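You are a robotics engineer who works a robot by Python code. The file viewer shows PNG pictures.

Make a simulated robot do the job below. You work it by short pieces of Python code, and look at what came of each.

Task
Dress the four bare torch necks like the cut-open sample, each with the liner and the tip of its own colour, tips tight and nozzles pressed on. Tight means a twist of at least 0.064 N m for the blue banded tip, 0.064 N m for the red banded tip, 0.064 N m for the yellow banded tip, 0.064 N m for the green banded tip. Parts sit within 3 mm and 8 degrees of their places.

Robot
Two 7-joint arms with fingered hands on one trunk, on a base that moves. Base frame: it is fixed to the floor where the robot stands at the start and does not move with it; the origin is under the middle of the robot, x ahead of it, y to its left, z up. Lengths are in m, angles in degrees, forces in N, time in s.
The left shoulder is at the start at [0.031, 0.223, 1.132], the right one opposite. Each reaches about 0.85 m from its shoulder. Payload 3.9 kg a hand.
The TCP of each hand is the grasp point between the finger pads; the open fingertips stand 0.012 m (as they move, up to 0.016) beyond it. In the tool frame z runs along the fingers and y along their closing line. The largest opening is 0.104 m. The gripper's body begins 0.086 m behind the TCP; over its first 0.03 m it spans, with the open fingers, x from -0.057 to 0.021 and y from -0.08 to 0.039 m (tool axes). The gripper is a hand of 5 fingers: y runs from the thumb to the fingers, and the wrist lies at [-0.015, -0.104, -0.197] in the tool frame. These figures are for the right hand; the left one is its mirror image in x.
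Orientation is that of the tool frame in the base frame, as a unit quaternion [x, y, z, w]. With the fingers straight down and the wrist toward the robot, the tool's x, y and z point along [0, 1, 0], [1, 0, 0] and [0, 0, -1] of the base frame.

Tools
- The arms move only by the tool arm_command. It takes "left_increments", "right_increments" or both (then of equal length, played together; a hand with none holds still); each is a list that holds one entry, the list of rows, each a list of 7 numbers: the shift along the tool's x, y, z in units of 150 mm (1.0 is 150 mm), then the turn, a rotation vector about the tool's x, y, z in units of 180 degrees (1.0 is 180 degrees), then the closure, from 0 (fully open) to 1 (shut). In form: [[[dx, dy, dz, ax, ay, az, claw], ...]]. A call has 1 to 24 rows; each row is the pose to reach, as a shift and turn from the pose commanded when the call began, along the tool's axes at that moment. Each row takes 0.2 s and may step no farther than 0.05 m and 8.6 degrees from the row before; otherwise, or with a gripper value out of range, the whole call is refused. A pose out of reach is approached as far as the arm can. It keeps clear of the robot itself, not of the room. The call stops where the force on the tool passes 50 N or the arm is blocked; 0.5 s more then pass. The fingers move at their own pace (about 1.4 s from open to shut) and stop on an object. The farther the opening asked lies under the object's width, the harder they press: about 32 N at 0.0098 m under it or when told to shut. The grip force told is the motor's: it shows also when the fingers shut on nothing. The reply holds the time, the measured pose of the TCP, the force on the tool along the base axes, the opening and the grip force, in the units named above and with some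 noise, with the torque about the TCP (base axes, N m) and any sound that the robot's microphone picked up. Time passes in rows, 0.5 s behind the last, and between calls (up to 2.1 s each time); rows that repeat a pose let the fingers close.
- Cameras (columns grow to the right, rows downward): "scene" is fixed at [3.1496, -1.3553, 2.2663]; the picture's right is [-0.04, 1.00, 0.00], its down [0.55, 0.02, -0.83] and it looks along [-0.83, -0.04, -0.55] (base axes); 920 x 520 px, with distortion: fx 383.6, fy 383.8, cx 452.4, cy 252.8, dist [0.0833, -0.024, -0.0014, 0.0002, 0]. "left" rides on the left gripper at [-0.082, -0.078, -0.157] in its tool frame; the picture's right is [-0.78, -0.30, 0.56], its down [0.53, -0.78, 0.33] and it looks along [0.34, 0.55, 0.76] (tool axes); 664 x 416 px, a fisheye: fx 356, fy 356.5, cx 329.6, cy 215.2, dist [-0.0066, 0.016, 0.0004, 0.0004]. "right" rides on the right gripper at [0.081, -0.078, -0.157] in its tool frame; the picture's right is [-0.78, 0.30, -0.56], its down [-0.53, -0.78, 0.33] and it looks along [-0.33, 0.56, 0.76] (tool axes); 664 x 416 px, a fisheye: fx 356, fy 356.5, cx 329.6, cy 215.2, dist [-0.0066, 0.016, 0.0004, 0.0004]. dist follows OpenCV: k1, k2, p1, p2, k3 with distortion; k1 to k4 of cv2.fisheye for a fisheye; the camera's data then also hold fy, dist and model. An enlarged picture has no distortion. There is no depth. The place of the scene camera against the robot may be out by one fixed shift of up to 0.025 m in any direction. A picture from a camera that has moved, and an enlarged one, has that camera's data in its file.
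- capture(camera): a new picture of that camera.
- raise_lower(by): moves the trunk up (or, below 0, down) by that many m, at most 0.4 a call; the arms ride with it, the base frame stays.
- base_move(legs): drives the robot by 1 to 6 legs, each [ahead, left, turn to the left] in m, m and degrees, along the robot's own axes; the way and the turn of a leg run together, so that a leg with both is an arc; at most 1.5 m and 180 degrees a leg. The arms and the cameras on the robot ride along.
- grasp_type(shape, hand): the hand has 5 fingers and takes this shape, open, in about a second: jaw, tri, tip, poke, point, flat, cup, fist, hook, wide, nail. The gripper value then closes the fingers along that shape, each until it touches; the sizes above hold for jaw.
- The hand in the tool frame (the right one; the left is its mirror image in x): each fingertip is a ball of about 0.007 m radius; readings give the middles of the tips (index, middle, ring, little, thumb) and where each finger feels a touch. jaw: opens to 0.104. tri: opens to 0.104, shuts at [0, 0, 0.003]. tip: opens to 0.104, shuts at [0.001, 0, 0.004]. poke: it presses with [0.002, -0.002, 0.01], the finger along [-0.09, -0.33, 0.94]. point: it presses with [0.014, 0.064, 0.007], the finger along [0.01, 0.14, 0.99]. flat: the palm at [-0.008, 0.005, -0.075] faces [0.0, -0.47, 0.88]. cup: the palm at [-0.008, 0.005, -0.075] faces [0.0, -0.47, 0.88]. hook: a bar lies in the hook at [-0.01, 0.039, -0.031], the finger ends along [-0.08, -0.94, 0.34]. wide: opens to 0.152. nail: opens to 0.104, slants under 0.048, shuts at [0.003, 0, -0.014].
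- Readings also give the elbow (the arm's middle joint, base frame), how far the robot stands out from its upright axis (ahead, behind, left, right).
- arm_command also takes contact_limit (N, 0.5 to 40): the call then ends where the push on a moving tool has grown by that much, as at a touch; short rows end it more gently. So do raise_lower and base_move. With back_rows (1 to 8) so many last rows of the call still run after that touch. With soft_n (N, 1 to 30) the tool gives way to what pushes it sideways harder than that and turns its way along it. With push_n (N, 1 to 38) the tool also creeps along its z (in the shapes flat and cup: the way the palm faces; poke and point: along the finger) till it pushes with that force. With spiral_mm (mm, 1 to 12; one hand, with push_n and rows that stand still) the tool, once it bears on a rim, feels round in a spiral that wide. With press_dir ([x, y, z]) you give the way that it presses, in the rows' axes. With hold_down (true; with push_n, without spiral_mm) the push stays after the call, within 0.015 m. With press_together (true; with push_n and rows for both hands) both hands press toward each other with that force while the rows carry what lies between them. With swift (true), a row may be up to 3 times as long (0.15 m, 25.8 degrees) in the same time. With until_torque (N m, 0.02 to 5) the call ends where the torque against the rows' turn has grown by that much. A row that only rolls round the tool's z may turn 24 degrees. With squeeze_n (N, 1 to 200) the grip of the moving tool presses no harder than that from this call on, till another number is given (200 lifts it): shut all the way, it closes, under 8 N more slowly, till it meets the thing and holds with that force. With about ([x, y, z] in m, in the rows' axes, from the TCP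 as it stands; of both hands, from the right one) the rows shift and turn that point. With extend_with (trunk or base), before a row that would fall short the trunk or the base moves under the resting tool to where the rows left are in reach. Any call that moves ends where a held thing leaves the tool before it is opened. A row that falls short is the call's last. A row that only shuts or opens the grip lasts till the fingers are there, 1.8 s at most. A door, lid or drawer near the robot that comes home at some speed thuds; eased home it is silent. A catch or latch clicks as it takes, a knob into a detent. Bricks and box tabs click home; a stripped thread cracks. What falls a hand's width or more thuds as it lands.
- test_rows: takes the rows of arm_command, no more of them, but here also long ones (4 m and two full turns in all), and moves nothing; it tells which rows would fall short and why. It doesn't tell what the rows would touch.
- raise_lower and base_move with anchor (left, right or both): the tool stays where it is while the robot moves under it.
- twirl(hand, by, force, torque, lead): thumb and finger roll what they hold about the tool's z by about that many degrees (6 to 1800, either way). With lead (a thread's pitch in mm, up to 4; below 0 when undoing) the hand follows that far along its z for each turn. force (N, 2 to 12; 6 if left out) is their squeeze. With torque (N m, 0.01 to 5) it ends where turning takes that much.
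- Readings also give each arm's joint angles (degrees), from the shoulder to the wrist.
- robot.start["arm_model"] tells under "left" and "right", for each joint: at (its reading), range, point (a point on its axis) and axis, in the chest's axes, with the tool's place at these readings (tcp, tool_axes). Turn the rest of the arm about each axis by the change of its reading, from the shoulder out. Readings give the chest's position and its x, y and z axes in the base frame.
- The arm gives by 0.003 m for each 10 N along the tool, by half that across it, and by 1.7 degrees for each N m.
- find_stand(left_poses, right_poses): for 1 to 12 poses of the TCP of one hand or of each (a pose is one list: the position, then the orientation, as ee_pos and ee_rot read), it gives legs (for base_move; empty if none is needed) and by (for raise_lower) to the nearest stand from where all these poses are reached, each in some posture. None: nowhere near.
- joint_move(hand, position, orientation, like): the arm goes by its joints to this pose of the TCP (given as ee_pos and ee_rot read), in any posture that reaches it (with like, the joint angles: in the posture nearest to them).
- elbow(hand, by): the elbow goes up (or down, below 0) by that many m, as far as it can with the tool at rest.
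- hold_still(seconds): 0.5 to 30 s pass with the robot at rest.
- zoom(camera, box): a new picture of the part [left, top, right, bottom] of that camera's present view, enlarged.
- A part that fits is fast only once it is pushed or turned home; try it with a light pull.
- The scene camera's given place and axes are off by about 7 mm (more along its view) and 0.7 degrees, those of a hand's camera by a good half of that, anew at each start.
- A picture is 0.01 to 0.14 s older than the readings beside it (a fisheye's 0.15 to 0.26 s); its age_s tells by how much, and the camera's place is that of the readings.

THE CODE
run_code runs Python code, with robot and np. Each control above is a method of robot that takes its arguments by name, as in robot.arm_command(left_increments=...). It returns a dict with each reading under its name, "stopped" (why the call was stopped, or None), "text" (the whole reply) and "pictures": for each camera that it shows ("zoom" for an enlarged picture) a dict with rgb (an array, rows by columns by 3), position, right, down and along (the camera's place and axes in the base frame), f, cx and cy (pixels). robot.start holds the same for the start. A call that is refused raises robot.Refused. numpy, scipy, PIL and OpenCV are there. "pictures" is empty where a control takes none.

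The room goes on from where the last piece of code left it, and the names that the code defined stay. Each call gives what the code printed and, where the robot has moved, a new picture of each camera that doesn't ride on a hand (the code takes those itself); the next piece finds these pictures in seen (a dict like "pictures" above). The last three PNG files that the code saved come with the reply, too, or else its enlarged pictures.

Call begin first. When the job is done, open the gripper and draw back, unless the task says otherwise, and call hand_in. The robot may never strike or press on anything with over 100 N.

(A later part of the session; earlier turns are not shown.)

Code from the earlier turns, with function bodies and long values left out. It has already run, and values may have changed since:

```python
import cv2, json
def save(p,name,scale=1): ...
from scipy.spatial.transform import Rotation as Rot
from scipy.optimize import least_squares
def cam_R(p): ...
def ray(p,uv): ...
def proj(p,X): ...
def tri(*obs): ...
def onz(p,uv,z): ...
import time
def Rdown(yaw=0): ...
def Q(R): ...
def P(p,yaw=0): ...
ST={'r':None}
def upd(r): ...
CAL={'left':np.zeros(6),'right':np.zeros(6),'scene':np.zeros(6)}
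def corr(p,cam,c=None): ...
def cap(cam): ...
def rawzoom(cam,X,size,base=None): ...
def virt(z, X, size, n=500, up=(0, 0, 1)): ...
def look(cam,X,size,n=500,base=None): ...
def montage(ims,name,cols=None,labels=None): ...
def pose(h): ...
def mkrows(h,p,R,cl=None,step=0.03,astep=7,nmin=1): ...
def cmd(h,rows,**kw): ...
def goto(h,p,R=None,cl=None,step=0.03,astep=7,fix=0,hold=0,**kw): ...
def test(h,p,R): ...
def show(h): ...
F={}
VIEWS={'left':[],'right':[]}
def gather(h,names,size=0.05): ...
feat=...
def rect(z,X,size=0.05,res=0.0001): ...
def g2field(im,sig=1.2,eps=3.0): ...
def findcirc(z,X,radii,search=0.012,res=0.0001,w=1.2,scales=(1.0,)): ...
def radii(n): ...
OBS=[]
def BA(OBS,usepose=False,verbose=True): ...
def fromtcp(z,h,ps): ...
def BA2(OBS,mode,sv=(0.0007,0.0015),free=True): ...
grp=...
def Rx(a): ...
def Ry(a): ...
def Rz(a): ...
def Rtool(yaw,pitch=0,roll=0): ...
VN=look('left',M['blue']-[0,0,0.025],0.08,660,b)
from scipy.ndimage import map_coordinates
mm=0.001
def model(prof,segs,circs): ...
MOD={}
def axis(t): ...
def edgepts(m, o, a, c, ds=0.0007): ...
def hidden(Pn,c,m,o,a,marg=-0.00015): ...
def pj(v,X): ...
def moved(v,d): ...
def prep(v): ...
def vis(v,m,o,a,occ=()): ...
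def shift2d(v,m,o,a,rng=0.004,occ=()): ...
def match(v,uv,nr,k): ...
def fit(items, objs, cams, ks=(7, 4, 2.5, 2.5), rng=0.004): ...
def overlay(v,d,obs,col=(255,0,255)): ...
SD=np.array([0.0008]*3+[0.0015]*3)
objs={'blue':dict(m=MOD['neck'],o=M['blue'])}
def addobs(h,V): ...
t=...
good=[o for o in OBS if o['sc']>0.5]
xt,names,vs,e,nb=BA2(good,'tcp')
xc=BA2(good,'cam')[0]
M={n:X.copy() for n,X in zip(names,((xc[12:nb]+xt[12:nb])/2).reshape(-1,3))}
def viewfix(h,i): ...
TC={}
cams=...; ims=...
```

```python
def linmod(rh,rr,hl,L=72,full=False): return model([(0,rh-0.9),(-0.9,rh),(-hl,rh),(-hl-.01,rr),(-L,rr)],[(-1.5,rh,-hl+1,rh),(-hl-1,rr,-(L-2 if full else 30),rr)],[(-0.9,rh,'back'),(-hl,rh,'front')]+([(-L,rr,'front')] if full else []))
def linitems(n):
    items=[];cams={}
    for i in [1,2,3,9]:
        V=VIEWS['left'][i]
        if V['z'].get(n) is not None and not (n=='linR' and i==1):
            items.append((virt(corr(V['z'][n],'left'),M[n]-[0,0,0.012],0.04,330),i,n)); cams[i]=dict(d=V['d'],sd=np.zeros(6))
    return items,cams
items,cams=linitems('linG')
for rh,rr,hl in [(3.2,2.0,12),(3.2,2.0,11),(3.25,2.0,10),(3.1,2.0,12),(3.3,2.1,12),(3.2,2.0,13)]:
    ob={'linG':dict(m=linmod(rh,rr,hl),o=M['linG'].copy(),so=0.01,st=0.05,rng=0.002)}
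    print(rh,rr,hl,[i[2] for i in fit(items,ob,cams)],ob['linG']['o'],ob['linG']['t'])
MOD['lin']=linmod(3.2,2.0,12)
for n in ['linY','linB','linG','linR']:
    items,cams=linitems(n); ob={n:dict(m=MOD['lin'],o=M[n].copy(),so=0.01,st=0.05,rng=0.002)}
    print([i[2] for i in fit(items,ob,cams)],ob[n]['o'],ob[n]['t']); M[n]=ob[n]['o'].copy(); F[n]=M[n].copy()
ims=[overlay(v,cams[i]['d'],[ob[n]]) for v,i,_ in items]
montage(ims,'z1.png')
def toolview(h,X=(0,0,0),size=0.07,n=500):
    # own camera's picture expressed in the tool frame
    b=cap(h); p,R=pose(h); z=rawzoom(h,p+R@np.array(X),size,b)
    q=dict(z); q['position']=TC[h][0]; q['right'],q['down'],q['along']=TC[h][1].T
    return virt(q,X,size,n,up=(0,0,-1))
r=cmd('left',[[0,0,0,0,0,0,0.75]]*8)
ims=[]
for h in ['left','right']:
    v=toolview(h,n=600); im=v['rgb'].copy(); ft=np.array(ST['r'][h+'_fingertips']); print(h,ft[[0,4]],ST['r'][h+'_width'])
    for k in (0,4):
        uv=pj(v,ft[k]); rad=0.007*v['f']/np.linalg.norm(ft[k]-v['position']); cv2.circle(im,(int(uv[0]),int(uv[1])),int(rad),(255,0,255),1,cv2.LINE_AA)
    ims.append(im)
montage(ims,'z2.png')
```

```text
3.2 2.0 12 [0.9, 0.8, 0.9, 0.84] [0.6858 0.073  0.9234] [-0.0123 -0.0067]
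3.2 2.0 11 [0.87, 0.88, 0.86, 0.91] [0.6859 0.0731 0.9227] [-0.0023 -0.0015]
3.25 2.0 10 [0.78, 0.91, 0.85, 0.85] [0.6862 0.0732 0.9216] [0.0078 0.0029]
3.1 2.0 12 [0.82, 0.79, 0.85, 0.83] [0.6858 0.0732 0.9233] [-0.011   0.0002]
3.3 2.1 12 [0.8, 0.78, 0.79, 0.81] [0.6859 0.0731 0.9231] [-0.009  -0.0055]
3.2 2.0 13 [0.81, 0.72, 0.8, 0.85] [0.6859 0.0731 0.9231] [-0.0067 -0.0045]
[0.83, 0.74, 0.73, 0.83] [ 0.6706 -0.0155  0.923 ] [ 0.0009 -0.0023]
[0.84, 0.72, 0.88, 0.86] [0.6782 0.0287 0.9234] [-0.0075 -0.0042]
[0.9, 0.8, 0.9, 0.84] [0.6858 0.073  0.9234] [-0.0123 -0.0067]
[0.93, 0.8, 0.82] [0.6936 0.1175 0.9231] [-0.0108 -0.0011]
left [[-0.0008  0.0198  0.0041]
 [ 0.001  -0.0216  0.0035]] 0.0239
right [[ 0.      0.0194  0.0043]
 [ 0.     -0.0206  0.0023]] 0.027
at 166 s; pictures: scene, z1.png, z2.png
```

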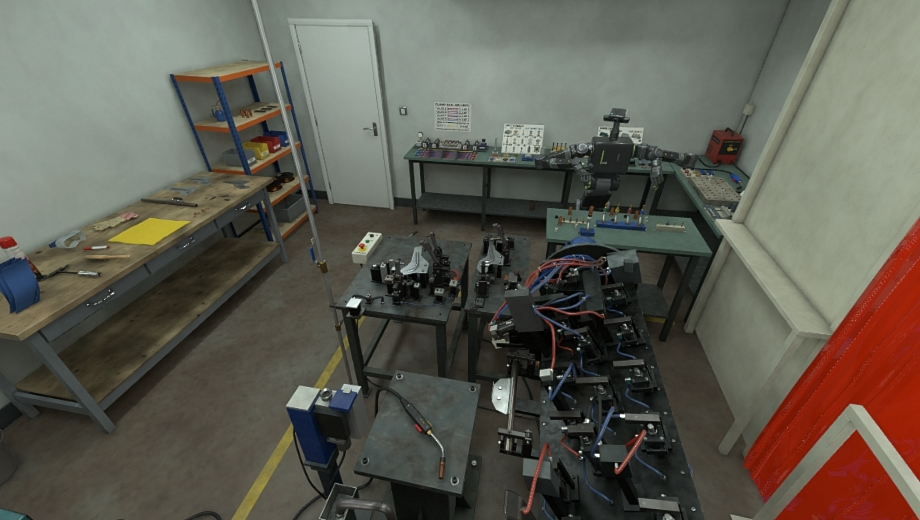

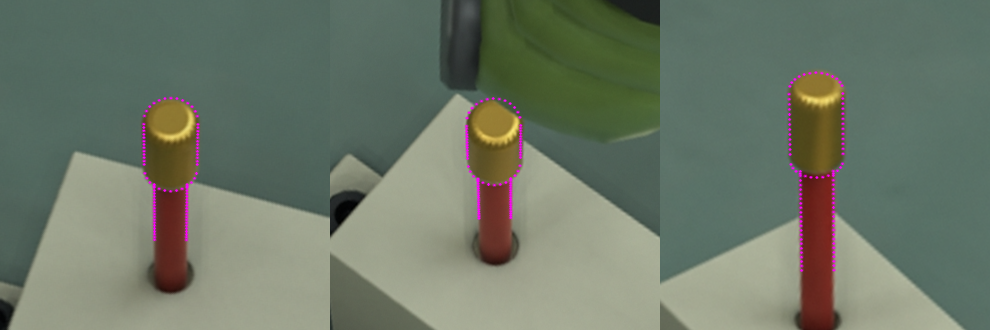

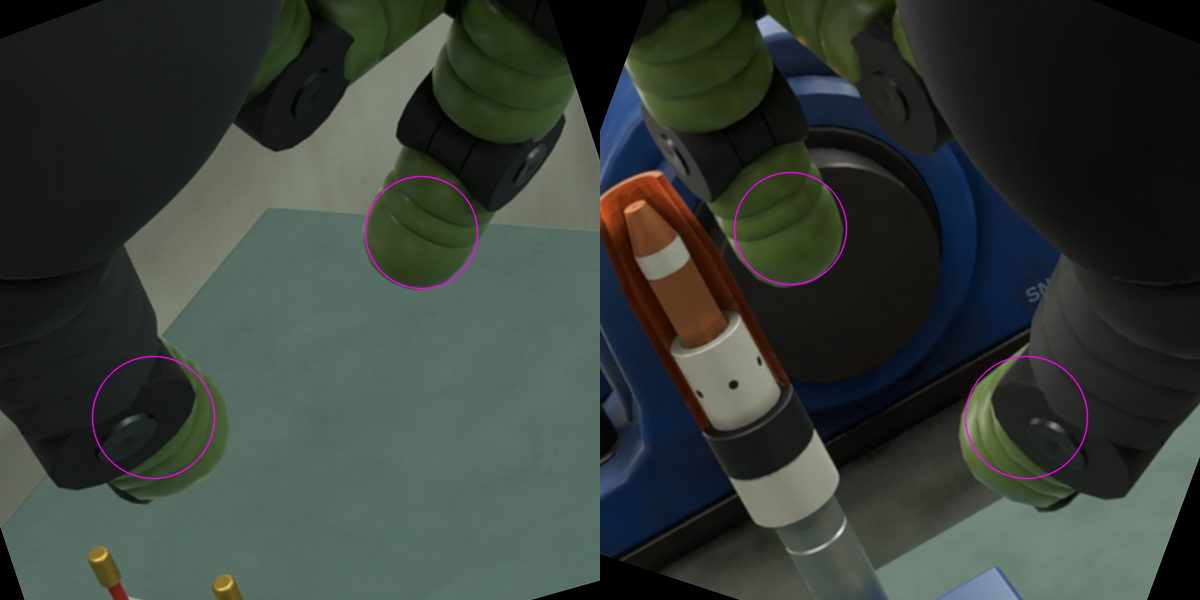

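```python
MOD['lin']=linmod(3.2,2.0,11.3)
for n in ['linY','linB','linG','linR']: M[n][2]=0.9228
MOD['neck']=model([(0,3.4),(-0.6,4),(-9,4),(-9.01,4.2),(-10.8,6),(-32,6),(-34,8),(-46,8),(-46.01,12.6),(-61,12.6),(-61.01,8.5),(-70,8.5)],
   [(-1,4,-8,4),(-11.5,6,-31,6),(-35,8,-45,8),(-47,12.6,-60,12.6)],[(-0.6,4,'back'),(-46.2,12.6,'back'),(-61,12.6,'front')])
MOD['ring']=model([(0,12.7),(-14,12.7)],[(-0.5,12.7,-13.5,12.7)],[(0,12.7,'full'),(0,8.45,'full'),(-14,12.7,'front')])
def kind(n):
    for k in ['noz','ring','lin','tip']:
        if n.startswith(k): return k
    return 'd' if n[0]=='d' else 'neck'
SZ={'noz':(0.085,0.03),'ring':(0.045,0.007),'lin':(0.045,0.014),'tip':(0.045,0.01),'d':(0.048,0.012),'neck':(0.08,0.028)}
GONE=set()
def truepose(h,b,d):
    c=moved(corr(b,h),d); R=cam_R(c)@TC[h][1].T; return c['position']-R@TC[h][0],R
def fingers(h,p,R):
    ft=np.array(ST['r'][h+'_fingertips']); out=[]
    for k,dirs,r in [(0,[(0,0,0),(0,0.003,-0.006),(0,0.007,-0.012),(0,0.01,-0.02),(0,0.013,-0.03)],0.0085),(4,[(0,0,0),(0,-0.003,-0.006),(0,-0.008,-0.016),(0,-0.011,-0.026),(0,-0.013,-0.036)],0.0105)]:
        for d in dirs: out.append((p+R@(ft[k]+d),r))
    return out
def locate(h,names,n=400,pr=True):
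    b=cap(h); p0,R0=truepose(h,b,np.zeros(6)); items=[]; objs={}; fo=fingers(h,p0,R0)
    for nm in names:
        if nm in GONE: continue
        s,dz=SZ[kind(nm)]; v=look(h,M[nm]-[0,0,dz],s,n,b)
        if v is None: continue
        items.append((v,h,nm)); objs[nm]=dict(m=MOD[kind(nm)],o=M[nm],occ=fo,rng=0.004)
    cams={h:dict(d=np.zeros(6),sd=SD)}; info=fit(items,objs,cams)
    bad=[i[1] for i in info if i[2]<0.4]
    if bad and len(bad)<len(items):
        cams={h:dict(d=np.zeros(6),sd=SD)}; info2=fit([i for i in items if i[2] not in bad],objs,cams)
    d=cams[h]['d']; p,R=truepose(h,b,d)
    if pr: print('locate',h,[(i[1],i[2]) for i in info],'d',np.round(d[:3]*1000,1),'true',p,'bias',np.round((p-pose(h)[0])*1000,1),'z-axis',R[:,2])
    return dict(p=p,R=R,d=d,ims=[overlay(v,d,[objs[nm]]) for v,_,nm in items])
def rel(h,dp,cl=None,dR=None,step=0.03,hold=1,nmin=1,**kw):
    p,R=pose(h); rows=mkrows(h,p+np.array(dp),None if dR is None else dR@R,cl,step,nmin=nmin)
    return cmd(h,rows+[rows[-1]]*hold,**kw)
def grip(h,cl,n=2,**kw): return cmd(h,[[0,0,0,0,0,0,cl]]*n,**kw)
RL=Rdown(-20)
goto('left',M['linB']+[0,0,0.12],RL,cl=0.82)
goto('left',M['linB']+[0,0,0.02],RL,hold=1,fix=1); show('left')
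L=locate('left',['linB','linY','linG','ring3','d1','blue']); montage(L['ims'],'z1.png',3)
```

```text
left t 170.0 p [0.6778, 0.0283, 0.9431] q [0.819, 0.574, 0.001, 0.003] F [-0.2, 0.2, -0.7] T [0.03, -0.01, 0.03] w 0.017 g 0.1 J [68.3, 61.4, -74.1, 88.2, 68.9, -49.7, 17.7]
locate left [('linB', 0.96), ('linY', 0.82), ('linG', 0), ('ring3', 0.81), ('d1', 0.75)] d [ 2.  -2.4 -1.5] true [0.6785 0.0283 0.9423] bias [ 0.7 -0.  -0.8] z-axis [-0.001   0.0088 -1.    ]
at 170 s; pictures: scene, z1.png
```

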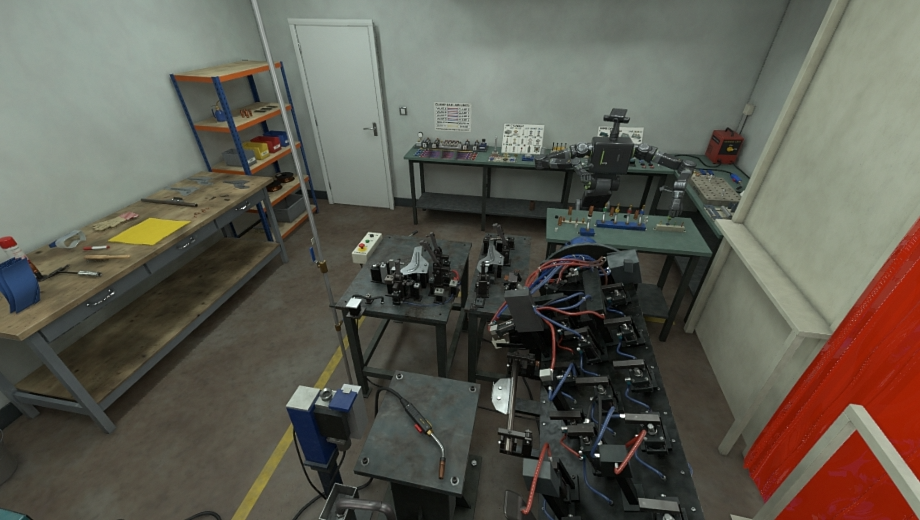

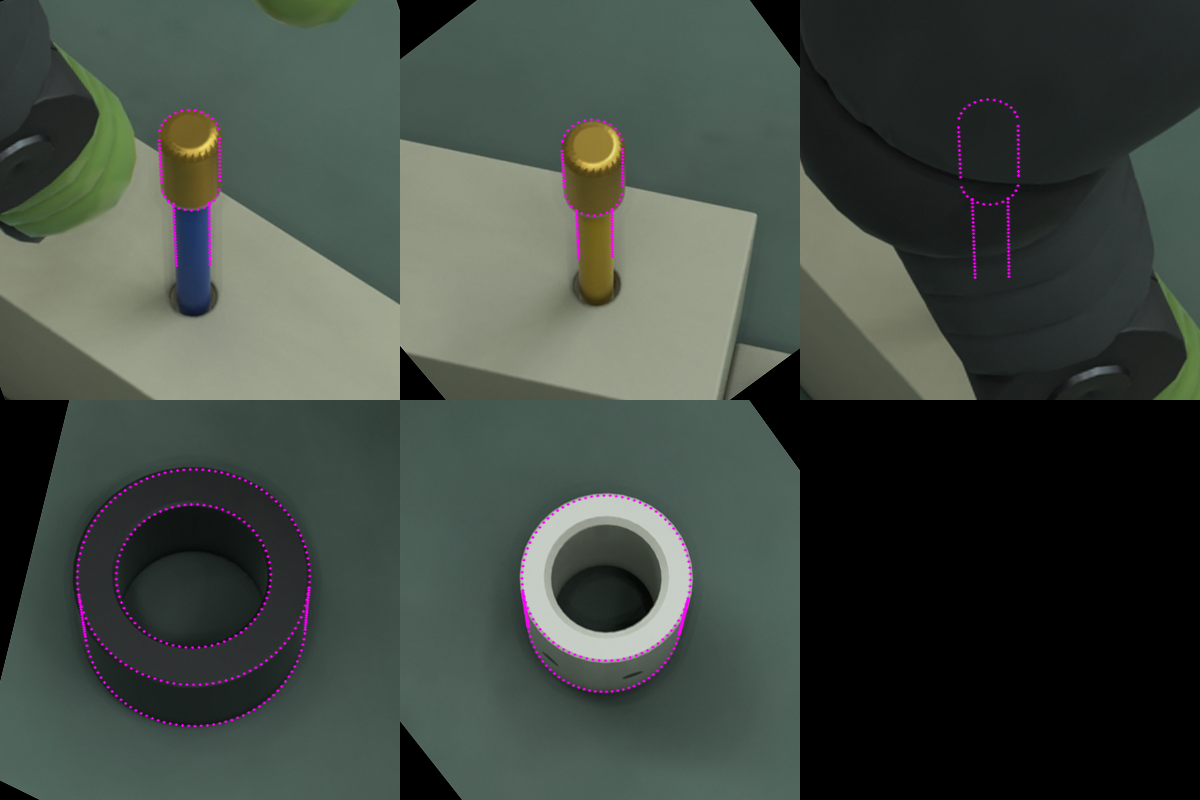

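```python
def upright(R):
    z=R[:,2]; ax=np.cross(z,[0,0,-1.]); return Rot.from_rotvec(ax).as_matrix()
tgt=np.array([M['linB'][0],M['linB'][1],0.922])
rel('left',tgt-L['p'],dR=upright(L['R']),step=0.008); show('left')
L=locate('left',['linB','linY','ring3','d1']); print((tgt-L['p'])*1000); print(ST['r']['left_fingertips'])
montage(L['ims'][:2],'z1.png')
```

```text
left t 171.2 p [0.6768, 0.0281, 0.9206] q [0.819, 0.574, -0.002, 0.006] F [-0.4, -0.3, -0.5] T [0.01, 0.02, -0.05] w 0.017 g 0.0 J [65.9, 60.7, -74.4, 87.0, 68.2, -46.8, 17.8]
locate left [('linB', 0.99), ('linY', 0.92), ('ring3', 0.76), ('d1', 0.76)] d [ 0.2 -0.1 -1.6] true [0.6768 0.0264 0.9209] bias [-0.  -1.7  0.3] z-axis [ 0.0038 -0.0089 -1.    ]
[1.4076 2.2745 1.1291]
[[0.0, 0.0163, 0.0038], [0.009, -0.0032, -0.0468], [0.0253, -0.0071, -0.056], [0.037, -0.0084, -0.062], [-0.0002, -0.0177, 0.0032]]
at 171 s; pictures: scene, z1.png
```

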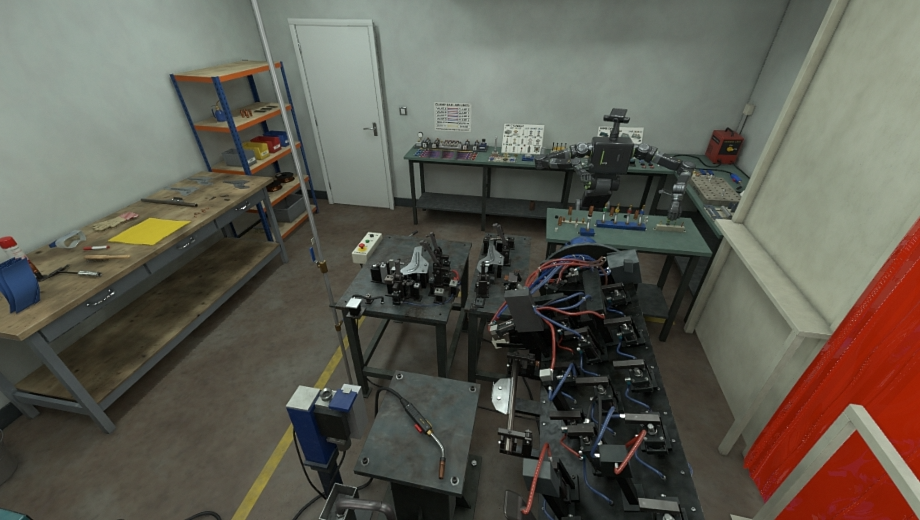

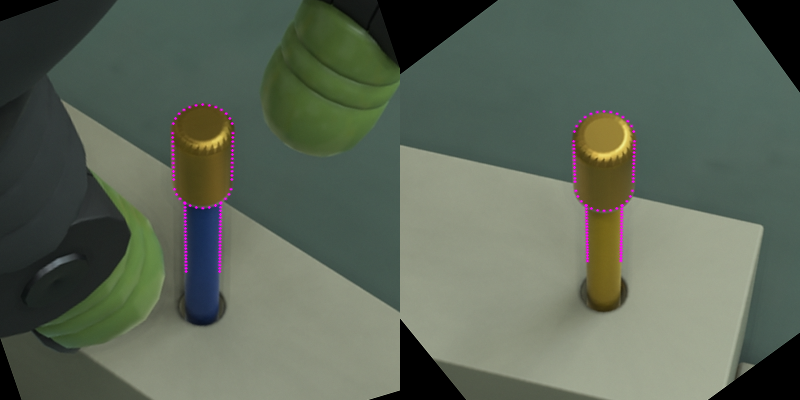

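```python
def wait(s=0.5): return upd(robot.hold_still(seconds=s))
nm=['linB','linY','ring3','d1']
wait(1.0); show('left'); L=locate('left',nm)
for i in range(3):
    e=tgt-L['p']; print('err',np.round(e*1000,2))
    rel('left',e,hold=2); show('left'); L=locate('left',nm)
print('err',np.round((tgt-L['p'])*1000,2))
montage(L['ims'][:2],'z1.png')
```

```text
left t 172.2 p [0.6766, 0.0285, 0.9205] q [0.819, 0.574, -0.001, 0.006] F [-0.12, -0.03, 0.1] T [-0.01, -0.01, -0.02] w 0.017 g 0.0 J [65.8, 60.8, -74.4, 87.0, 68.2, -46.8, 17.8]
locate left [('linB', 0.97), ('linY', 0.93), ('ring3', 0.72), ('d1', 0.76)] d [-0.  -0.3 -1.5] true [0.6764 0.0266 0.9209] bias [-0.2 -1.9  0.4] z-axis [ 0.0043 -0.0086 -1.    ]
err [1.79 2.13 1.14]
left t 172.9 p [0.679, 0.0292, 0.9233] q [0.819, 0.574, -0.002, 0.006] F [0.09, -0.08, -0.48] T [0.0, -0.02, 0.04] w 0.017 g 0.1 J [66.0, 60.6, -74.3, 86.3, 68.8, -46.8, 16.9]
locate left [('linB', 0.96), ('linY', 0.91), ('ring3', 0.8), ('d1', 0.79)] d [ 1.  -0.5 -1.3] true [0.6788 0.0287 0.9219] bias [-0.2 -0.5 -1.4] z-axis [ 0.0052 -0.0093 -0.9999]
err [-0.57 -0.03  0.15]
left t 173.6 p [0.6789, 0.0292, 0.9233] q [0.819, 0.574, -0.002, 0.006] F [-0.16, 0.45, 0.29] T [0.01, -0.03, 0.05] w 0.017 g 0.1 J [66.0, 60.6, -74.3, 86.3, 68.8, -46.8, 16.9]
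locate left [('linB', 0.96), ('linY', 0.93), ('ring3', 0.75), ('d1', 0.74)] d [ 1.2 -0.6 -1.3] true [0.6789 0.0287 0.9219] bias [-0.  -0.5 -1.4] z-axis [ 0.0054 -0.0088 -0.9999]
err [-0.66 -0.01  0.07]
left t 174.5 p [0.6796, 0.0286, 0.9233] q [0.819, 0.574, -0.001, 0.006] F [0.1, 0.09, 0.04] T [0.04, -0.03, -0.01] w 0.017 g 0.0 J [66.0, 60.7, -74.3, 86.6, 68.6, -47.0, 17.2]
locate left [('linB', 0.97), ('linY', 0.93), ('ring3', 0.76), ('d1', 0.74)] d [-0.1  0.4 -1.1] true [0.6775 0.0279 0.9228] bias [-2.1 -0.7 -0.5] z-axis [ 0.0046 -0.0082 -1.    ]
err [ 0.69  0.78 -0.8 ]
at 175 s; pictures: scene, z1.png
```

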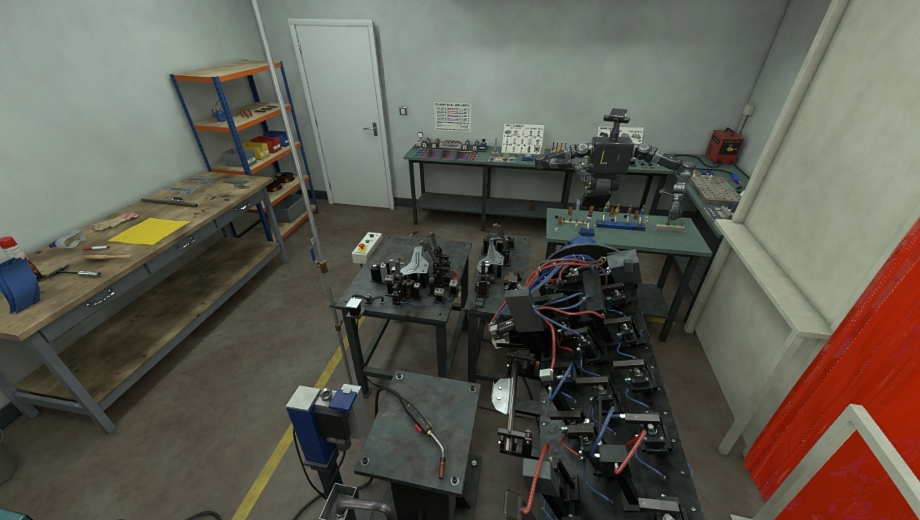

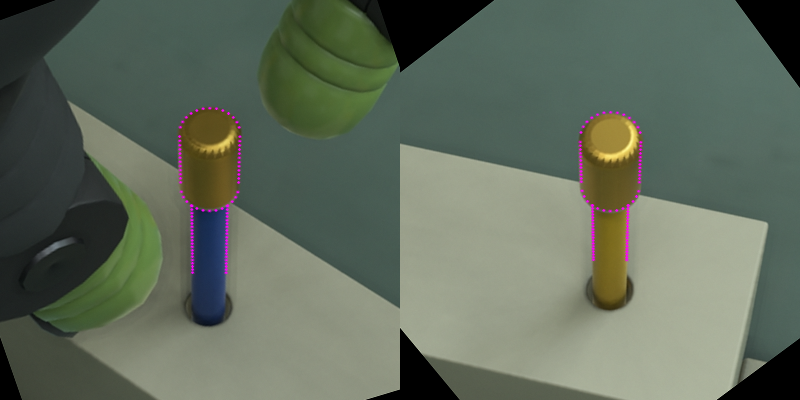

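```python
nm=['linB','linY','d1']
c=np.zeros(3); L=locate('left',nm,pr=False); p00=L['p'].copy(); m00=pose('left')[0]
for d in [(0,0,12),(0,0,-4),(0,0,-4),(0.5,0,-2),(0,0.5,-2),(0,0,12),(0,0,-4),(0,0,-4),(-0.5,0,-2),(0,-0.5,-2),(0,0,3),(0,0,-3),(0.5,0.5,3),(0,0,-3)]:
    d=np.array(d)*mm; c+=d; rel('left',d,hold=1,step=0.006); L=locate('left',nm,pr=False)
    print('cmd',np.round(c*1000,1),'true-cmd',np.round((L['p']-p00-c)*1000,2),'meas-cmd',np.round((pose('left')[0]-m00-c)*1000,1),'ax',np.round(np.degrees(L['R'][:2,2]),2),ST['r']['left_joint angles'])
print('err',np.round((tgt-L['p'])*1000,2))
montage(L['ims'][:1],'z1.png')
```

```text
cmd [ 0.  0. 12.] true-cmd [ 0.11 -0.13 -2.71] meas-cmd [-2.1 -1.3 -0.1] ax [ 0.22 -0.65] [67.0, 61.1, -73.7, 87.3, 69.2, -48.5, 17.1]
cmd [0. 0. 8.] true-cmd [0.42 0.05 1.24] meas-cmd [-1.3 -0.4 -1.5] ax [ 0.26 -0.66] [66.4, 61.0, -73.8, 87.1, 68.9, -47.9, 17.1]
cmd [0. 0. 4.] true-cmd [0.88 0.2  1.55] meas-cmd [-0.6 -1.1 -1.7] ax [ 0.25 -0.67] [66.2, 60.7, -73.8, 86.7, 68.8, -47.6, 17.0]
cmd [0.5 0.  2. ] true-cmd [0.32 0.1  0.96] meas-cmd [-1.3  0.4 -1.2] ax [ 0.35 -0.67] [65.9, 60.7, -73.9, 86.7, 68.7, -47.3, 17.1]
cmd [0.5 0.5 0. ] true-cmd [ 0.49 -0.11  0.83] meas-cmd [-1.1 -1.3 -0.5] ax [ 0.26 -0.58] [65.8, 60.6, -73.9, 86.4, 68.7, -47.1, 16.9]
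cmd [ 0.5  0.5 12. ] true-cmd [ 0.74  0.39 -0.85] meas-cmd [-0.9  0.3 -0.9] ax [ 0.22 -0.63] [68.6, 61.3, -76.0, 87.2, 69.9, -47.6, 17.3]
cmd [0.5 0.5 8. ] true-cmd [ 0.94 -0.37  0.16] meas-cmd [-1.1 -0.7  0.8] ax [ 0.18 -0.61] [68.3, 61.1, -76.0, 87.0, 69.7, -47.4, 17.4]
cmd [0.5 0.5 4. ] true-cmd [-0.09 -0.06  0.28] meas-cmd [-1.3 -0.8 -1.8] ax [ 0.12 -0.59] [67.7, 61.0, -76.1, 86.8, 69.3, -46.7, 17.5]
cmd [0.  0.5 2. ] true-cmd [ 0.37 -0.3   0.48] meas-cmd [-1.4 -0.5 -0.1] ax [ 0.29 -0.6 ] [67.6, 61.1, -76.1, 86.9, 69.2, -46.5, 17.6]
cmd [0. 0. 0.] true-cmd [-0.05  0.41  1.34] meas-cmd [-2.   0.6 -0.7] ax [ 0.29 -0.55] [67.3, 61.1, -76.2, 86.9, 69.1, -46.3, 17.6]
cmd [0. 0. 3.] true-cmd [ 0.38 -0.41 -1.55] meas-cmd [-1.4  0.6 -0.8] ax [ 0.26 -0.61] [67.6, 60.9, -76.1, 86.7, 69.2, -46.6, 17.5]
cmd [0. 0. 0.] true-cmd [ 0.67 -0.05 -1.09] meas-cmd [-0.1 -0.2 -1.2] ax [ 0.25 -0.63] [67.3, 60.8, -76.1, 86.4, 69.1, -46.3, 17.4]
cmd [0.5 0.5 3. ] true-cmd [ 1.31 -0.38 -0.69] meas-cmd [ 0.1 -1.9 -0.5] ax [ 0.3  -0.66] [67.6, 60.8, -75.9, 86.5, 69.3, -46.7, 17.3]
cmd [0.5 0.5 0. ] true-cmd [ 0.8  -0.33  1.65] meas-cmd [ 0.  -0.1 -1.5] ax [ 0.32 -0.64] [67.3, 60.7, -76.0, 86.1, 69.4, -46.3, 17.0]
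err [-0.66  0.56 -2.23]
at 183 s; pictures: scene, z1.png
```

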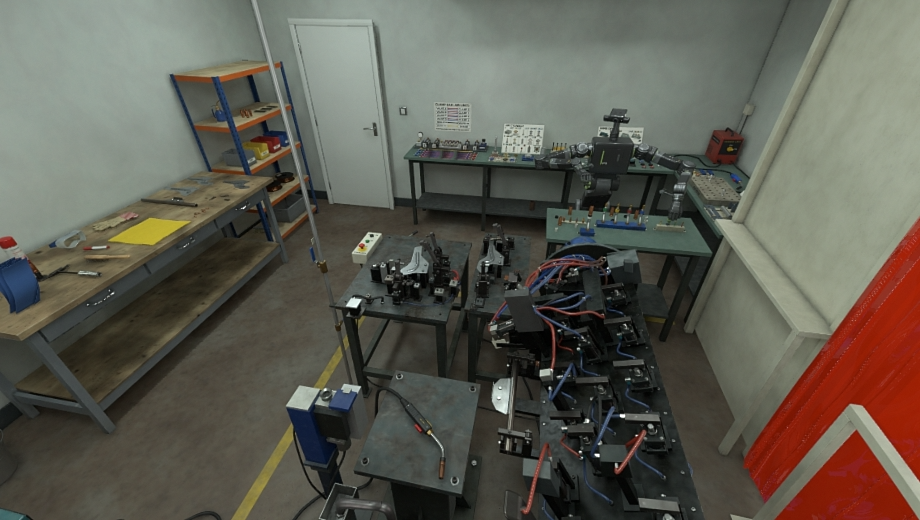

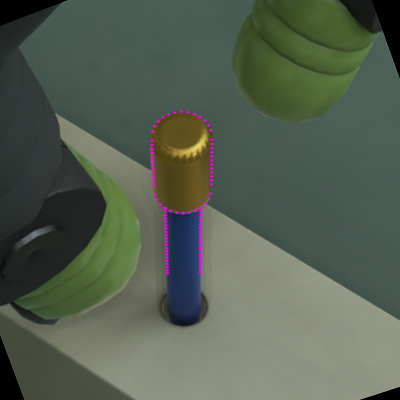

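```python
rel('left',tgt-L['p'],hold=1); L=locate('left',nm); print('err',np.round((tgt-L['p'])*1000,2))
ims=[L['ims'][0]]
r=grip('left',1.0,3,squeeze_n=6); print(r['text'])
v=look('left',M['linB']-[0,0,0.014],0.045,400); ims.append(v)
montage(ims,'z1.png')
```

```text
locate left [('linB', 0.97), ('linY', 0.83), ('d1', 0.76)] d [-0.3 -0.6 -0.2] true [0.6793 0.0292 0.9207] bias [-0.4 -0.1  0.8] z-axis [ 0.0056 -0.0113 -0.9999]
err [-1.12 -0.45  1.3 ]
time: 185.5
left_ee_pos: [0.6794, 0.0294, 0.9198]
left_ee_rot: [0.819, 0.574, -0.001, 0.006]
left_ft_force: [-0.3, 0.6, -0.6]
left_mean force: [0.17, -0.04, -0.02]
left_wrist_torque: [-0.02, -0.03, -0.02]
left_width: 0.0001
left_finger_force: 6.0
left_shape: tip
left_fingertips: [[-0.0024, 0.0087, 0.0057], [0.0087, -0.0032, -0.053], [0.0249, -0.0076, -0.0615], [0.0359, -0.0075, -0.0668], [-0.0004, -0.0092, 0.0037]]
left_touch: [[-0.0006, 0.003, 0.0059], -, -, -, [-0.0005, -0.0039, 0.0042]]
left_joint angles: [67.0, 60.8, -76.0, 86.2, 69.2, -46.0, 17.2]
left_elbow: [0.32, 0.2239, 1.1578]
right_ee_pos: [0.4963, -0.503, 1.1014]
right_ee_rot: [0.611, 0.732, 0.231, 0.194]
right_ft_force: [0.6, 0.7, 0.2]
right_mean force: [-0.06, 0.15, 0.11]
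right_wrist_torque: [0.0, 0.01, -0.01]
right_width: 0.027
right_finger_force: 0.0
right_shape: tip
right_fingertips: [[0.0, 0.0194, 0.0043], [-0.009, -0.0028, -0.0472], [-0.0252, -0.0076, -0.055], [-0.0366, -0.0079, -0.0612], [0.0, -0.0206, 0.0023]]
right_joint angles: [46.1, 71.4, -47.0, 139.7, 23.5, -52.1, 61.3]
right_elbow: [0.1169, -0.7867, 1.1537]
left joints allow a turn about the tool's z of: [80.0, -150.0]
trunk travel left (down, up): [-0.343, 0.049]
robot x, y, heading: [0.0788, -0.249, -7.7]
stands out: [0.603, 0.341, 0.568, 0.601]
chest position: [0.0533, -0.2419, 1.2271]
chest axes: [[0.9911, -0.1328, -0.0111], [0.1328, 0.9911, -0.0002], [0.011, -0.0013, 0.9999]]
at 185 s; pictures: scene, z1.png
```

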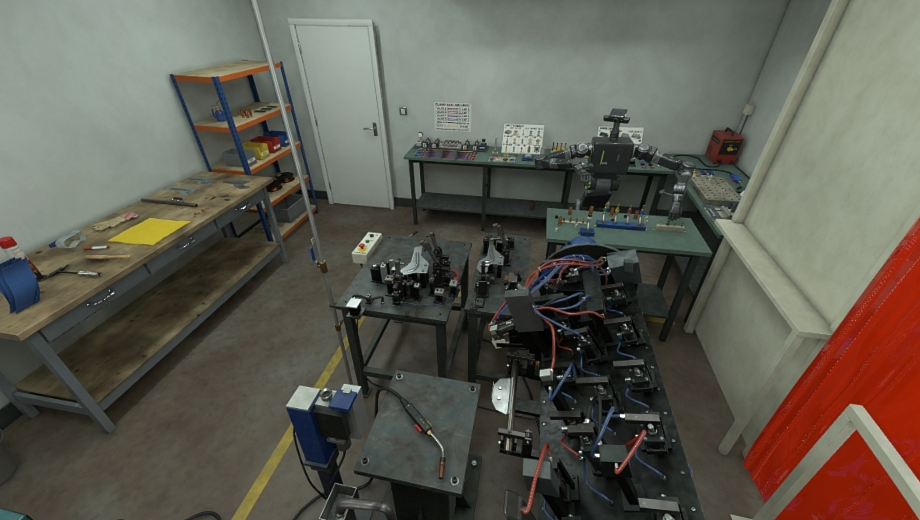

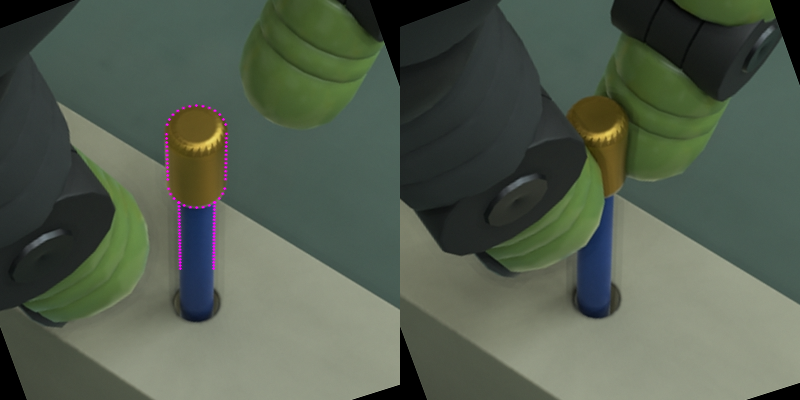

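```python
r=rel('left',(0,0,0.05),step=0.005); show('left'); print(r.get('left_touch'))
GONE.add('linB')
p,R=pose('left'); v1=look('left',p-[0,0,0.035],0.10,500)
r=rel('left',(0,0,0.14),step=0.02); show('left')
OBR=(np.array((0.57,-0.53,1.11)),Rtool(60,35))
print(test('right',*OBR)); goto('right',*OBR); show('right')
p,R=pose('left'); v2=look('left',p-[0,0,0.035],0.10,500); v3=look('right',p-[0,0,0.035],0.10,500)
montage([v1,v2,v3],'z1.png')
```

```text
left t 188.3 p [0.6788, 0.03, 0.971] q [0.819, 0.574, -0.002, 0.006] F [0.7, -0.2, -0.3] T [-0.02, 0.01, 0.02] w 0.0005 g 5.9 J [71.2, 62.2, -73.4, 88.7, 71.7, -52.6, 16.4]
[[-0.0027, 0.0025, 0.0035], None, None, None, [-0.0002, -0.0041, 0.0038]]
left t 190.2 p [0.6808, 0.0301, 1.1117] q [0.819, 0.574, -0.001, 0.006] F [-0.5, -0.4, 0.6] T [0.0, 0.0, 0.01] w 0.0002 g 5.8 J [86.4, 60.9, -68.8, 87.5, 78.8, -70.7, 13.9]
every row is in reach
right fingertips at the last pose, as now bent (base frame): [[0.581, -0.512, 1.118], [0.565, -0.559, 1.146], [0.575, -0.573, 1.151], [0.583, -0.583, 1.155], [0.564, -0.542, 1.095]]
right t 192.3 p [0.5706, -0.5273, 1.1088] q [0.247, 0.921, 0.291, 0.078] F [0.0, -0.4, 0.2] T [0.0, -0.04, 0.0] w 0.027 g 0.0 J [60.4, 58.2, -48.2, 87.4, 129.8, -55.7, -58.2]
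at 192 s; pictures: scene, z1.png
```

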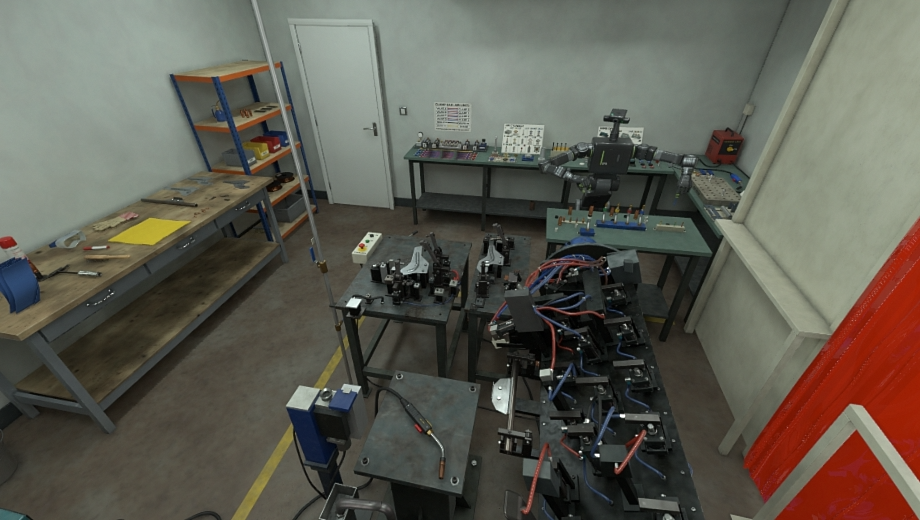

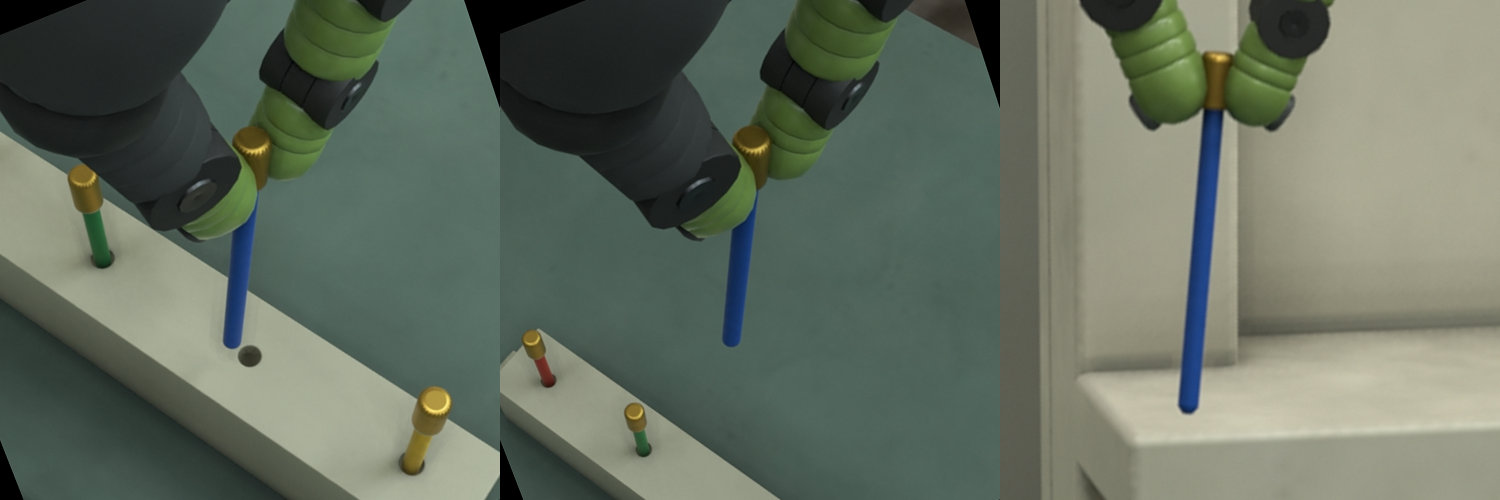

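```python
MOD['linH']=model([(0,2.3),(-0.9,3.2),(-11.3,3.2),(-11.31,2),(-70.7,2),(-72,1.0)],[(-1.5,3.2,-4,3.2),(-14,2,-70,2)],[(-0.9,3.2,'back'),(-72,1.05,'front'),(-70.7,2,'front')])
HELD={}
other={'left':'right','right':'left'}
def gscore(v,m,o,a,occ=()):
    Pn,T=edgepts(m,o,a,v['position'],0.0015); uv=pj(v,Pn); t=pj(v,Pn+T*1e-4)-uv; t/=np.linalg.norm(t,axis=1)[:,None]
    n=v['rgb'].shape[0]; ij=np.clip(np.round(uv).astype(int),0,n-1)
    return (v['Gb'][ij[:,1],ij[:,0]]*np.conj((-t[:,1]+1j*t[:,0])**2)).real.mean()
def measure(h,neck,refs,coarse=False,n=560,cams_=None,nm=None,pr=True,size=None):
    Hd=HELD[h]; m=Hd['m']; Ln=-m['prof'][-1,0]; cl=cams_ or [h,other[h]]; B={c:cap(c) for c in cl}
    items=[];objs={};cams={c:dict(d=np.zeros(6),sd=SD) for c in cl}
    p0,R0=truepose(h,B[h],np.zeros(6)); fo=fingers(h,p0,R0)
    objs['H']=dict(m=m,o=p0+R0@Hd['o'],t=(R0@Hd['a'])[:2]/(R0@Hd['a'])[2],so=0)
    NV={}
    for c in cl:
        for q in [neck]+[x for x in refs.get(c,[]) if x!=neck and x not in GONE]:
            s,dz=SZ[kind(q)]; v=look(c,M[q]-[0,0,dz],s,400,B[c])
            if v is None: continue
            objs[q]=dict(m=NM.get(q,MOD[kind(q)]),o=M[q],occ=fo+['H'],rng=0.004); items.append((v,c,q))
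    info=fit(items,objs,cams); keep=[i for i,f in zip(items,info) if f[2]>0.4]
    if len(keep)<len(items):
        cams={c:dict(d=np.zeros(6),sd=SD) for c in cl}; fit(keep,objs,cams)
    p,R=truepose(h,B[h],cams[h]['d']); fo=fingers(h,p,R); o=p+R@Hd['o']; a=R@Hd['a']
    lo=max(M[neck][2]-0.012,o[2]-Ln-0.03) if o[2]-Ln>M[neck][2]-0.012 else o[2]-Ln-0.005
    ctr=np.array([*(o-a*Ln/2)[:2],(o[2]+lo)/2]); sz=size or (o[2]-lo)+0.02
    HV=[(look(c,ctr,sz,n,B[c]),c,'H') for c in cl]; HV=[x for x in HV if x[0] is not None]
    if coarse:
        vv=[]
        for v,c,_ in HV:
            prep(v); v['Gb']=cv2.GaussianBlur(v['G'].real,(0,0),2.5)+1j*cv2.GaussianBlur(v['G'].imag,(0,0),2.5); vv.append(moved(v,cams[c]['d']))
        piv=-(o-(p+R@[0,0,0.004]))@a; best=(-9,)
        for tx in np.arange(-0.18,0.181,0.015):
            for ty in np.arange(-0.18,0.181,0.015):
                a2=axis((a[0]+tx,a[1]+ty)); o2=o+a*piv-a2*piv; s=sum(gscore(v,m,o2,a2) for v in vv)
                if s>best[0]: best=(s,o2,a2)
        o,a=best[1:]
    ob={'H':dict(m=m,o=o,t=a[:2]/a[2],so=0.002,st=0.05,occ=fo+[neck],rng=0.002),neck:objs[neck]}
    info2=fit(HV,ob,{c:dict(d=cams[c]['d'],sd=np.zeros(6)) for c in cl})
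    o=ob['H']['o']; a=axis(ob['H']['t']); bot=o-a*Ln; Hd['o']=R.T@(o-p); Hd['a']=R.T@a
    if pr: print('refs',[(i[0][0],i[1],i[2]) for i in info],'held',[i[2] for i in info2],'| bottom-neck',np.round((bot-M[neck])*1000,2),'tilt',np.round(np.degrees(a[:2]),2),'| in tool',np.round(Hd['o']*1000,1),np.round(np.degrees(Hd['a'][:2]),1))
    return dict(p=p,R=R,o=o,a=a,bot=bot,ims=[overlay(v,cams[c]['d'],[ob['H'],objs[neck]]) for v,c,_ in HV],raw=[v for v,_,_ in HV],q=[i[2] for i in info2])
NM={}
necks=['blue','red','yellow','green']
HELD['left']=dict(m=MOD['linH'],o=np.array([-0.001,0,-0.003]),a=np.array([0,0,-1.]))
p,R=pose('left')
goto('left',M['blue']+[0,0,0.095],Rz(-20)@R,step=0.025,hold=2); show('left')
REF={'left':['red','yellow','ring2','noz1'],'right':['red','yellow','green']}
S=measure('left','blue',REF,coarse=True); montage(S['ims'],'z1.png')
```

```text
left t 194.7 p [0.635, -0.147, 1.1181] q [0.906, 0.423, -0.004, 0.005] F [0.05, -0.01, 0.02] T [-0.04, -0.02, 0.0] w 0.0001 g 5.6 J [86.2, 46.1, -68.3, 95.6, 78.9, -72.7, 16.6]
refs [('l', 'blue', 0.6), ('l', 'red', 0.75), ('l', 'yellow', 0.8), ('l', 'ring2', 0.64), ('l', 'noz1', 0.45), ('r', 'blue', 0.7), ('r', 'red', 0.84), ('r', 'yellow', 0.83), ('r', 'green', 0.87)] held [0.97, 0.98] | bottom-neck [-4.41 -2.39 22.41] tilt [ 1.09 -0.75] | in tool [-0.7 -0.8 -1.9] [-0.6  1.6]
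at 195 s; pictures: scene, z1.png
```

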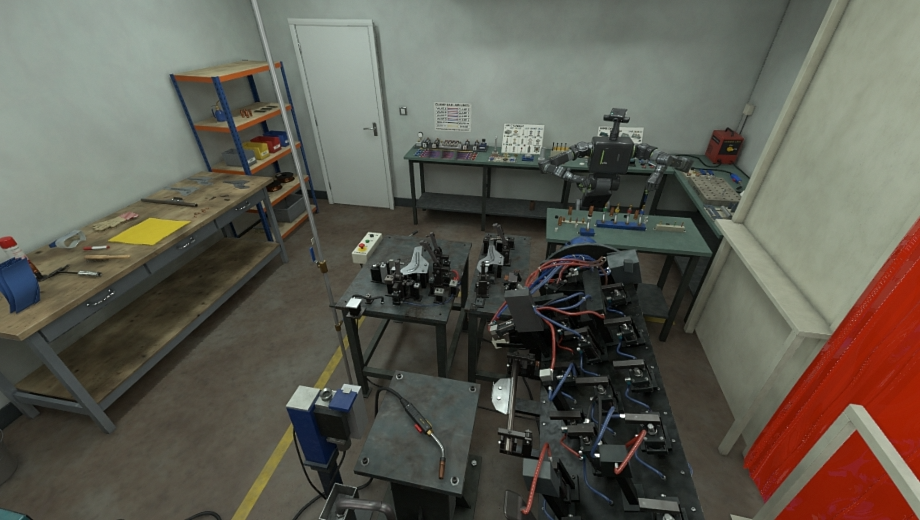

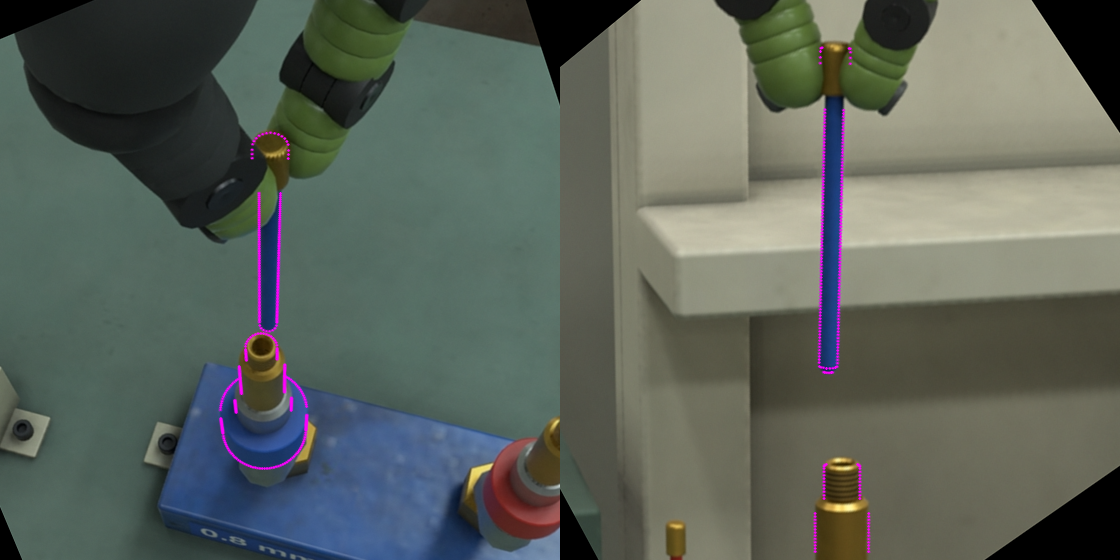

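```python
def align(h,S,neck,dz,tilt=True,gain=1.0,**kw):
    # bring the held part's lower end to dz above the neck's top, upright
    p=S['p']; dR=np.eye(3)
    if tilt: dR=Rot.from_rotvec(np.cross(S['a'],[0,0,1.])).as_matrix()
    bot=p+dR@(S['bot']-p); e=M[neck]+[0,0,dz]-bot; e[:2]*=gain
    return rel(h,e,dR=dR,step=0.006,hold=1,nmin=2,**kw)
align('left',S,'blue',0.012); S=measure('left','blue',REF)
align('left',S,'blue',0.007,tilt=False); S=measure('left','blue',REF); show('left')
wait(1); S=measure('left','blue',REF)
montage(S['ims'],'z1.png')
```

```text
refs [('l', 'blue', 0.71), ('l', 'red', 0.76), ('l', 'yellow', 0.81), ('l', 'ring2', 0.63), ('l', 'noz1', 0.48), ('r', 'blue', 0.69), ('r', 'red', 0.84), ('r', 'yellow', 0.79), ('r', 'green', 0.9)] held [0.95, 0.96] | bottom-neck [-0.08  1.34 13.85] tilt [-0.08 -0.24] | in tool [-0.9 -0.9 -1.8] [-0.7  1.6]
refs [('l', 'blue', 0.69), ('l', 'red', 0.81), ('l', 'yellow', 0.83), ('l', 'ring2', 0.66), ('l', 'noz1', 0.46), ('r', 'blue', 0.71), ('r', 'red', 0.79), ('r', 'yellow', 0.84), ('r', 'green', 0.88)] held [0.95, 0.96] | bottom-neck [-2.35  1.13  9.96] tilt [ 0.74 -0.69] | in tool [-0.6 -0.9 -3.2] [-0.5  2.6]
left t 196.6 p [0.6378, -0.1447, 1.1027] q [0.906, 0.424, 0.001, 0.014] F [-1.1, 0.7, 0.5] T [0.02, -0.02, 0.02] w 0.0016 g 5.6 J [85.6, 47.6, -70.0, 96.8, 78.2, -69.3, 16.6]
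refs [('l', 'blue', 0.68), ('l', 'red', 0.79), ('l', 'yellow', 0.84), ('l', 'ring2', 0.63), ('l', 'noz1', 0.49), ('r', 'blue', 0.73), ('r', 'red', 0.8), ('r', 'yellow', 0.84), ('r', 'green', 0.87)] held [0.97, 0.97] | bottom-neck [0.17 0.61 7.97] tilt [-0.4  -0.11] | in tool [-0.3 -0.4 -1.9] [-0.8  1.3]
at 198 s; pictures: scene, z1.png
```

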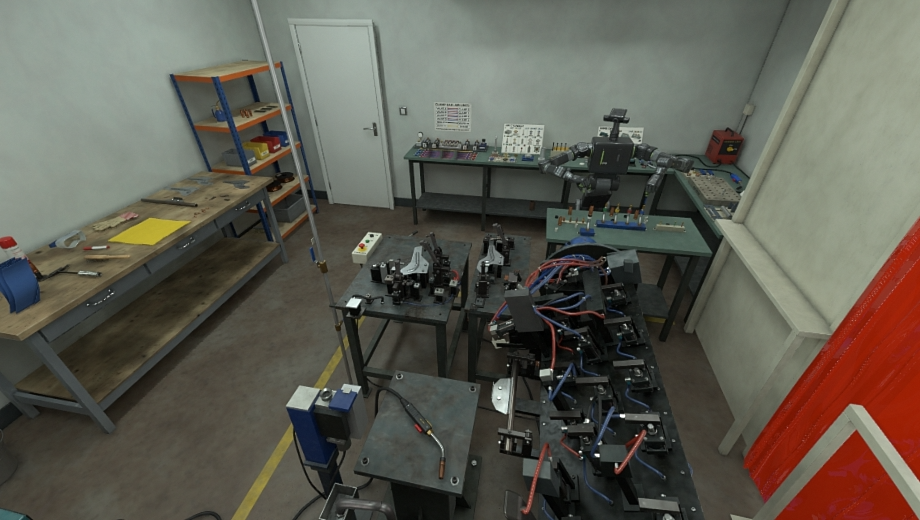

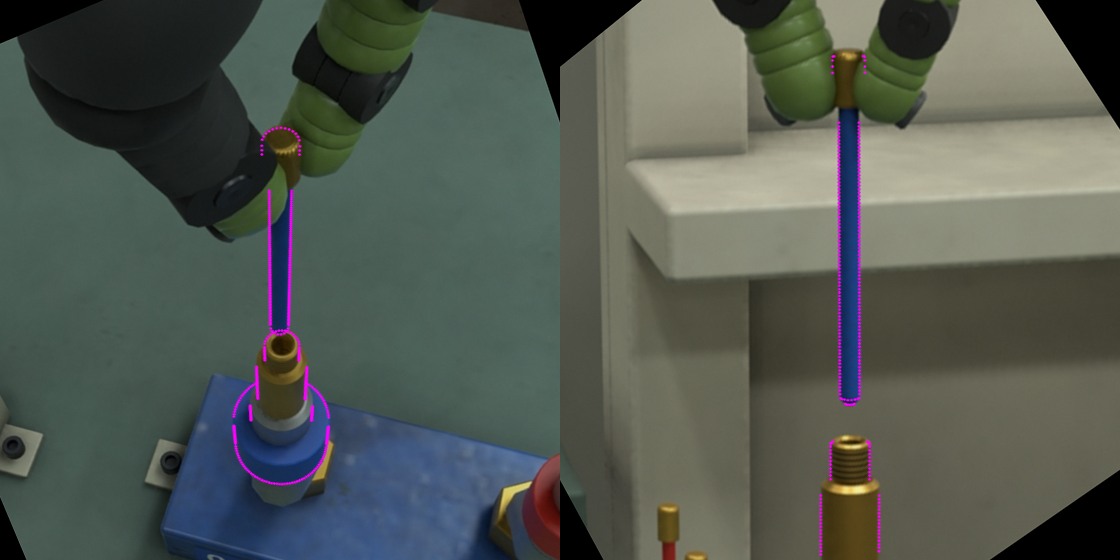

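```python
REF={'left':['red','yellow'],'right':['red','yellow']}
align('left',S,'blue',0.003,tilt=False); S=measure('left','blue',REF); show('left')
e=(S['bot']-M['blue'])
if np.hypot(*e[:2])<0.0011:
    align('left',S,'blue',-0.005,tilt=False,gain=0.6,contact_limit=2); show('left'); S=measure('left','blue',REF)
montage(S['ims'],'z1.png')
```

```text
refs [('l', 'blue', 0.71), ('l', 'red', 0.81), ('l', 'yellow', 0.83), ('r', 'blue', 0.73), ('r', 'red', 0.85), ('r', 'yellow', 0.84)] held [0.97, 0.98] | bottom-neck [ 0.38 -0.19  4.48] tilt [-0.46 -0.17] | in tool [-0.4 -0.4 -2.3] [-0.8  1.3]
left t 198.3 p [0.638, -0.1445, 1.0986] q [0.906, 0.423, 0.003, 0.013] F [-0.8, -0.2, -0.1] T [0.03, -0.01, 0.04] w 0.0001 g 6.3 J [84.9, 47.7, -70.2, 97.0, 77.7, -68.8, 16.7]
left t 199.1 p [0.638, -0.1449, 1.0882] q [0.906, 0.424, 0.002, 0.014] F [-0.7, -0.4, -0.1] T [0.01, 0.02, 0.0] w 0.0001 g 5.9 J [83.9, 48.0, -70.5, 97.5, 76.9, -67.8, 17.0]
refs [('l', 'blue', 0.76), ('l', 'red', 0.8), ('l', 'yellow', 0.83), ('r', 'blue', 0.74), ('r', 'red', 0.86), ('r', 'yellow', 0.81)] held [0.98, 0.99] | bottom-neck [-0.17  0.3  -4.55] tilt [-1.22 -0.04] | in tool [-0.5 -0.4 -2.5] [-1.2  0.6]
at 199 s; pictures: scene, z1.png
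```

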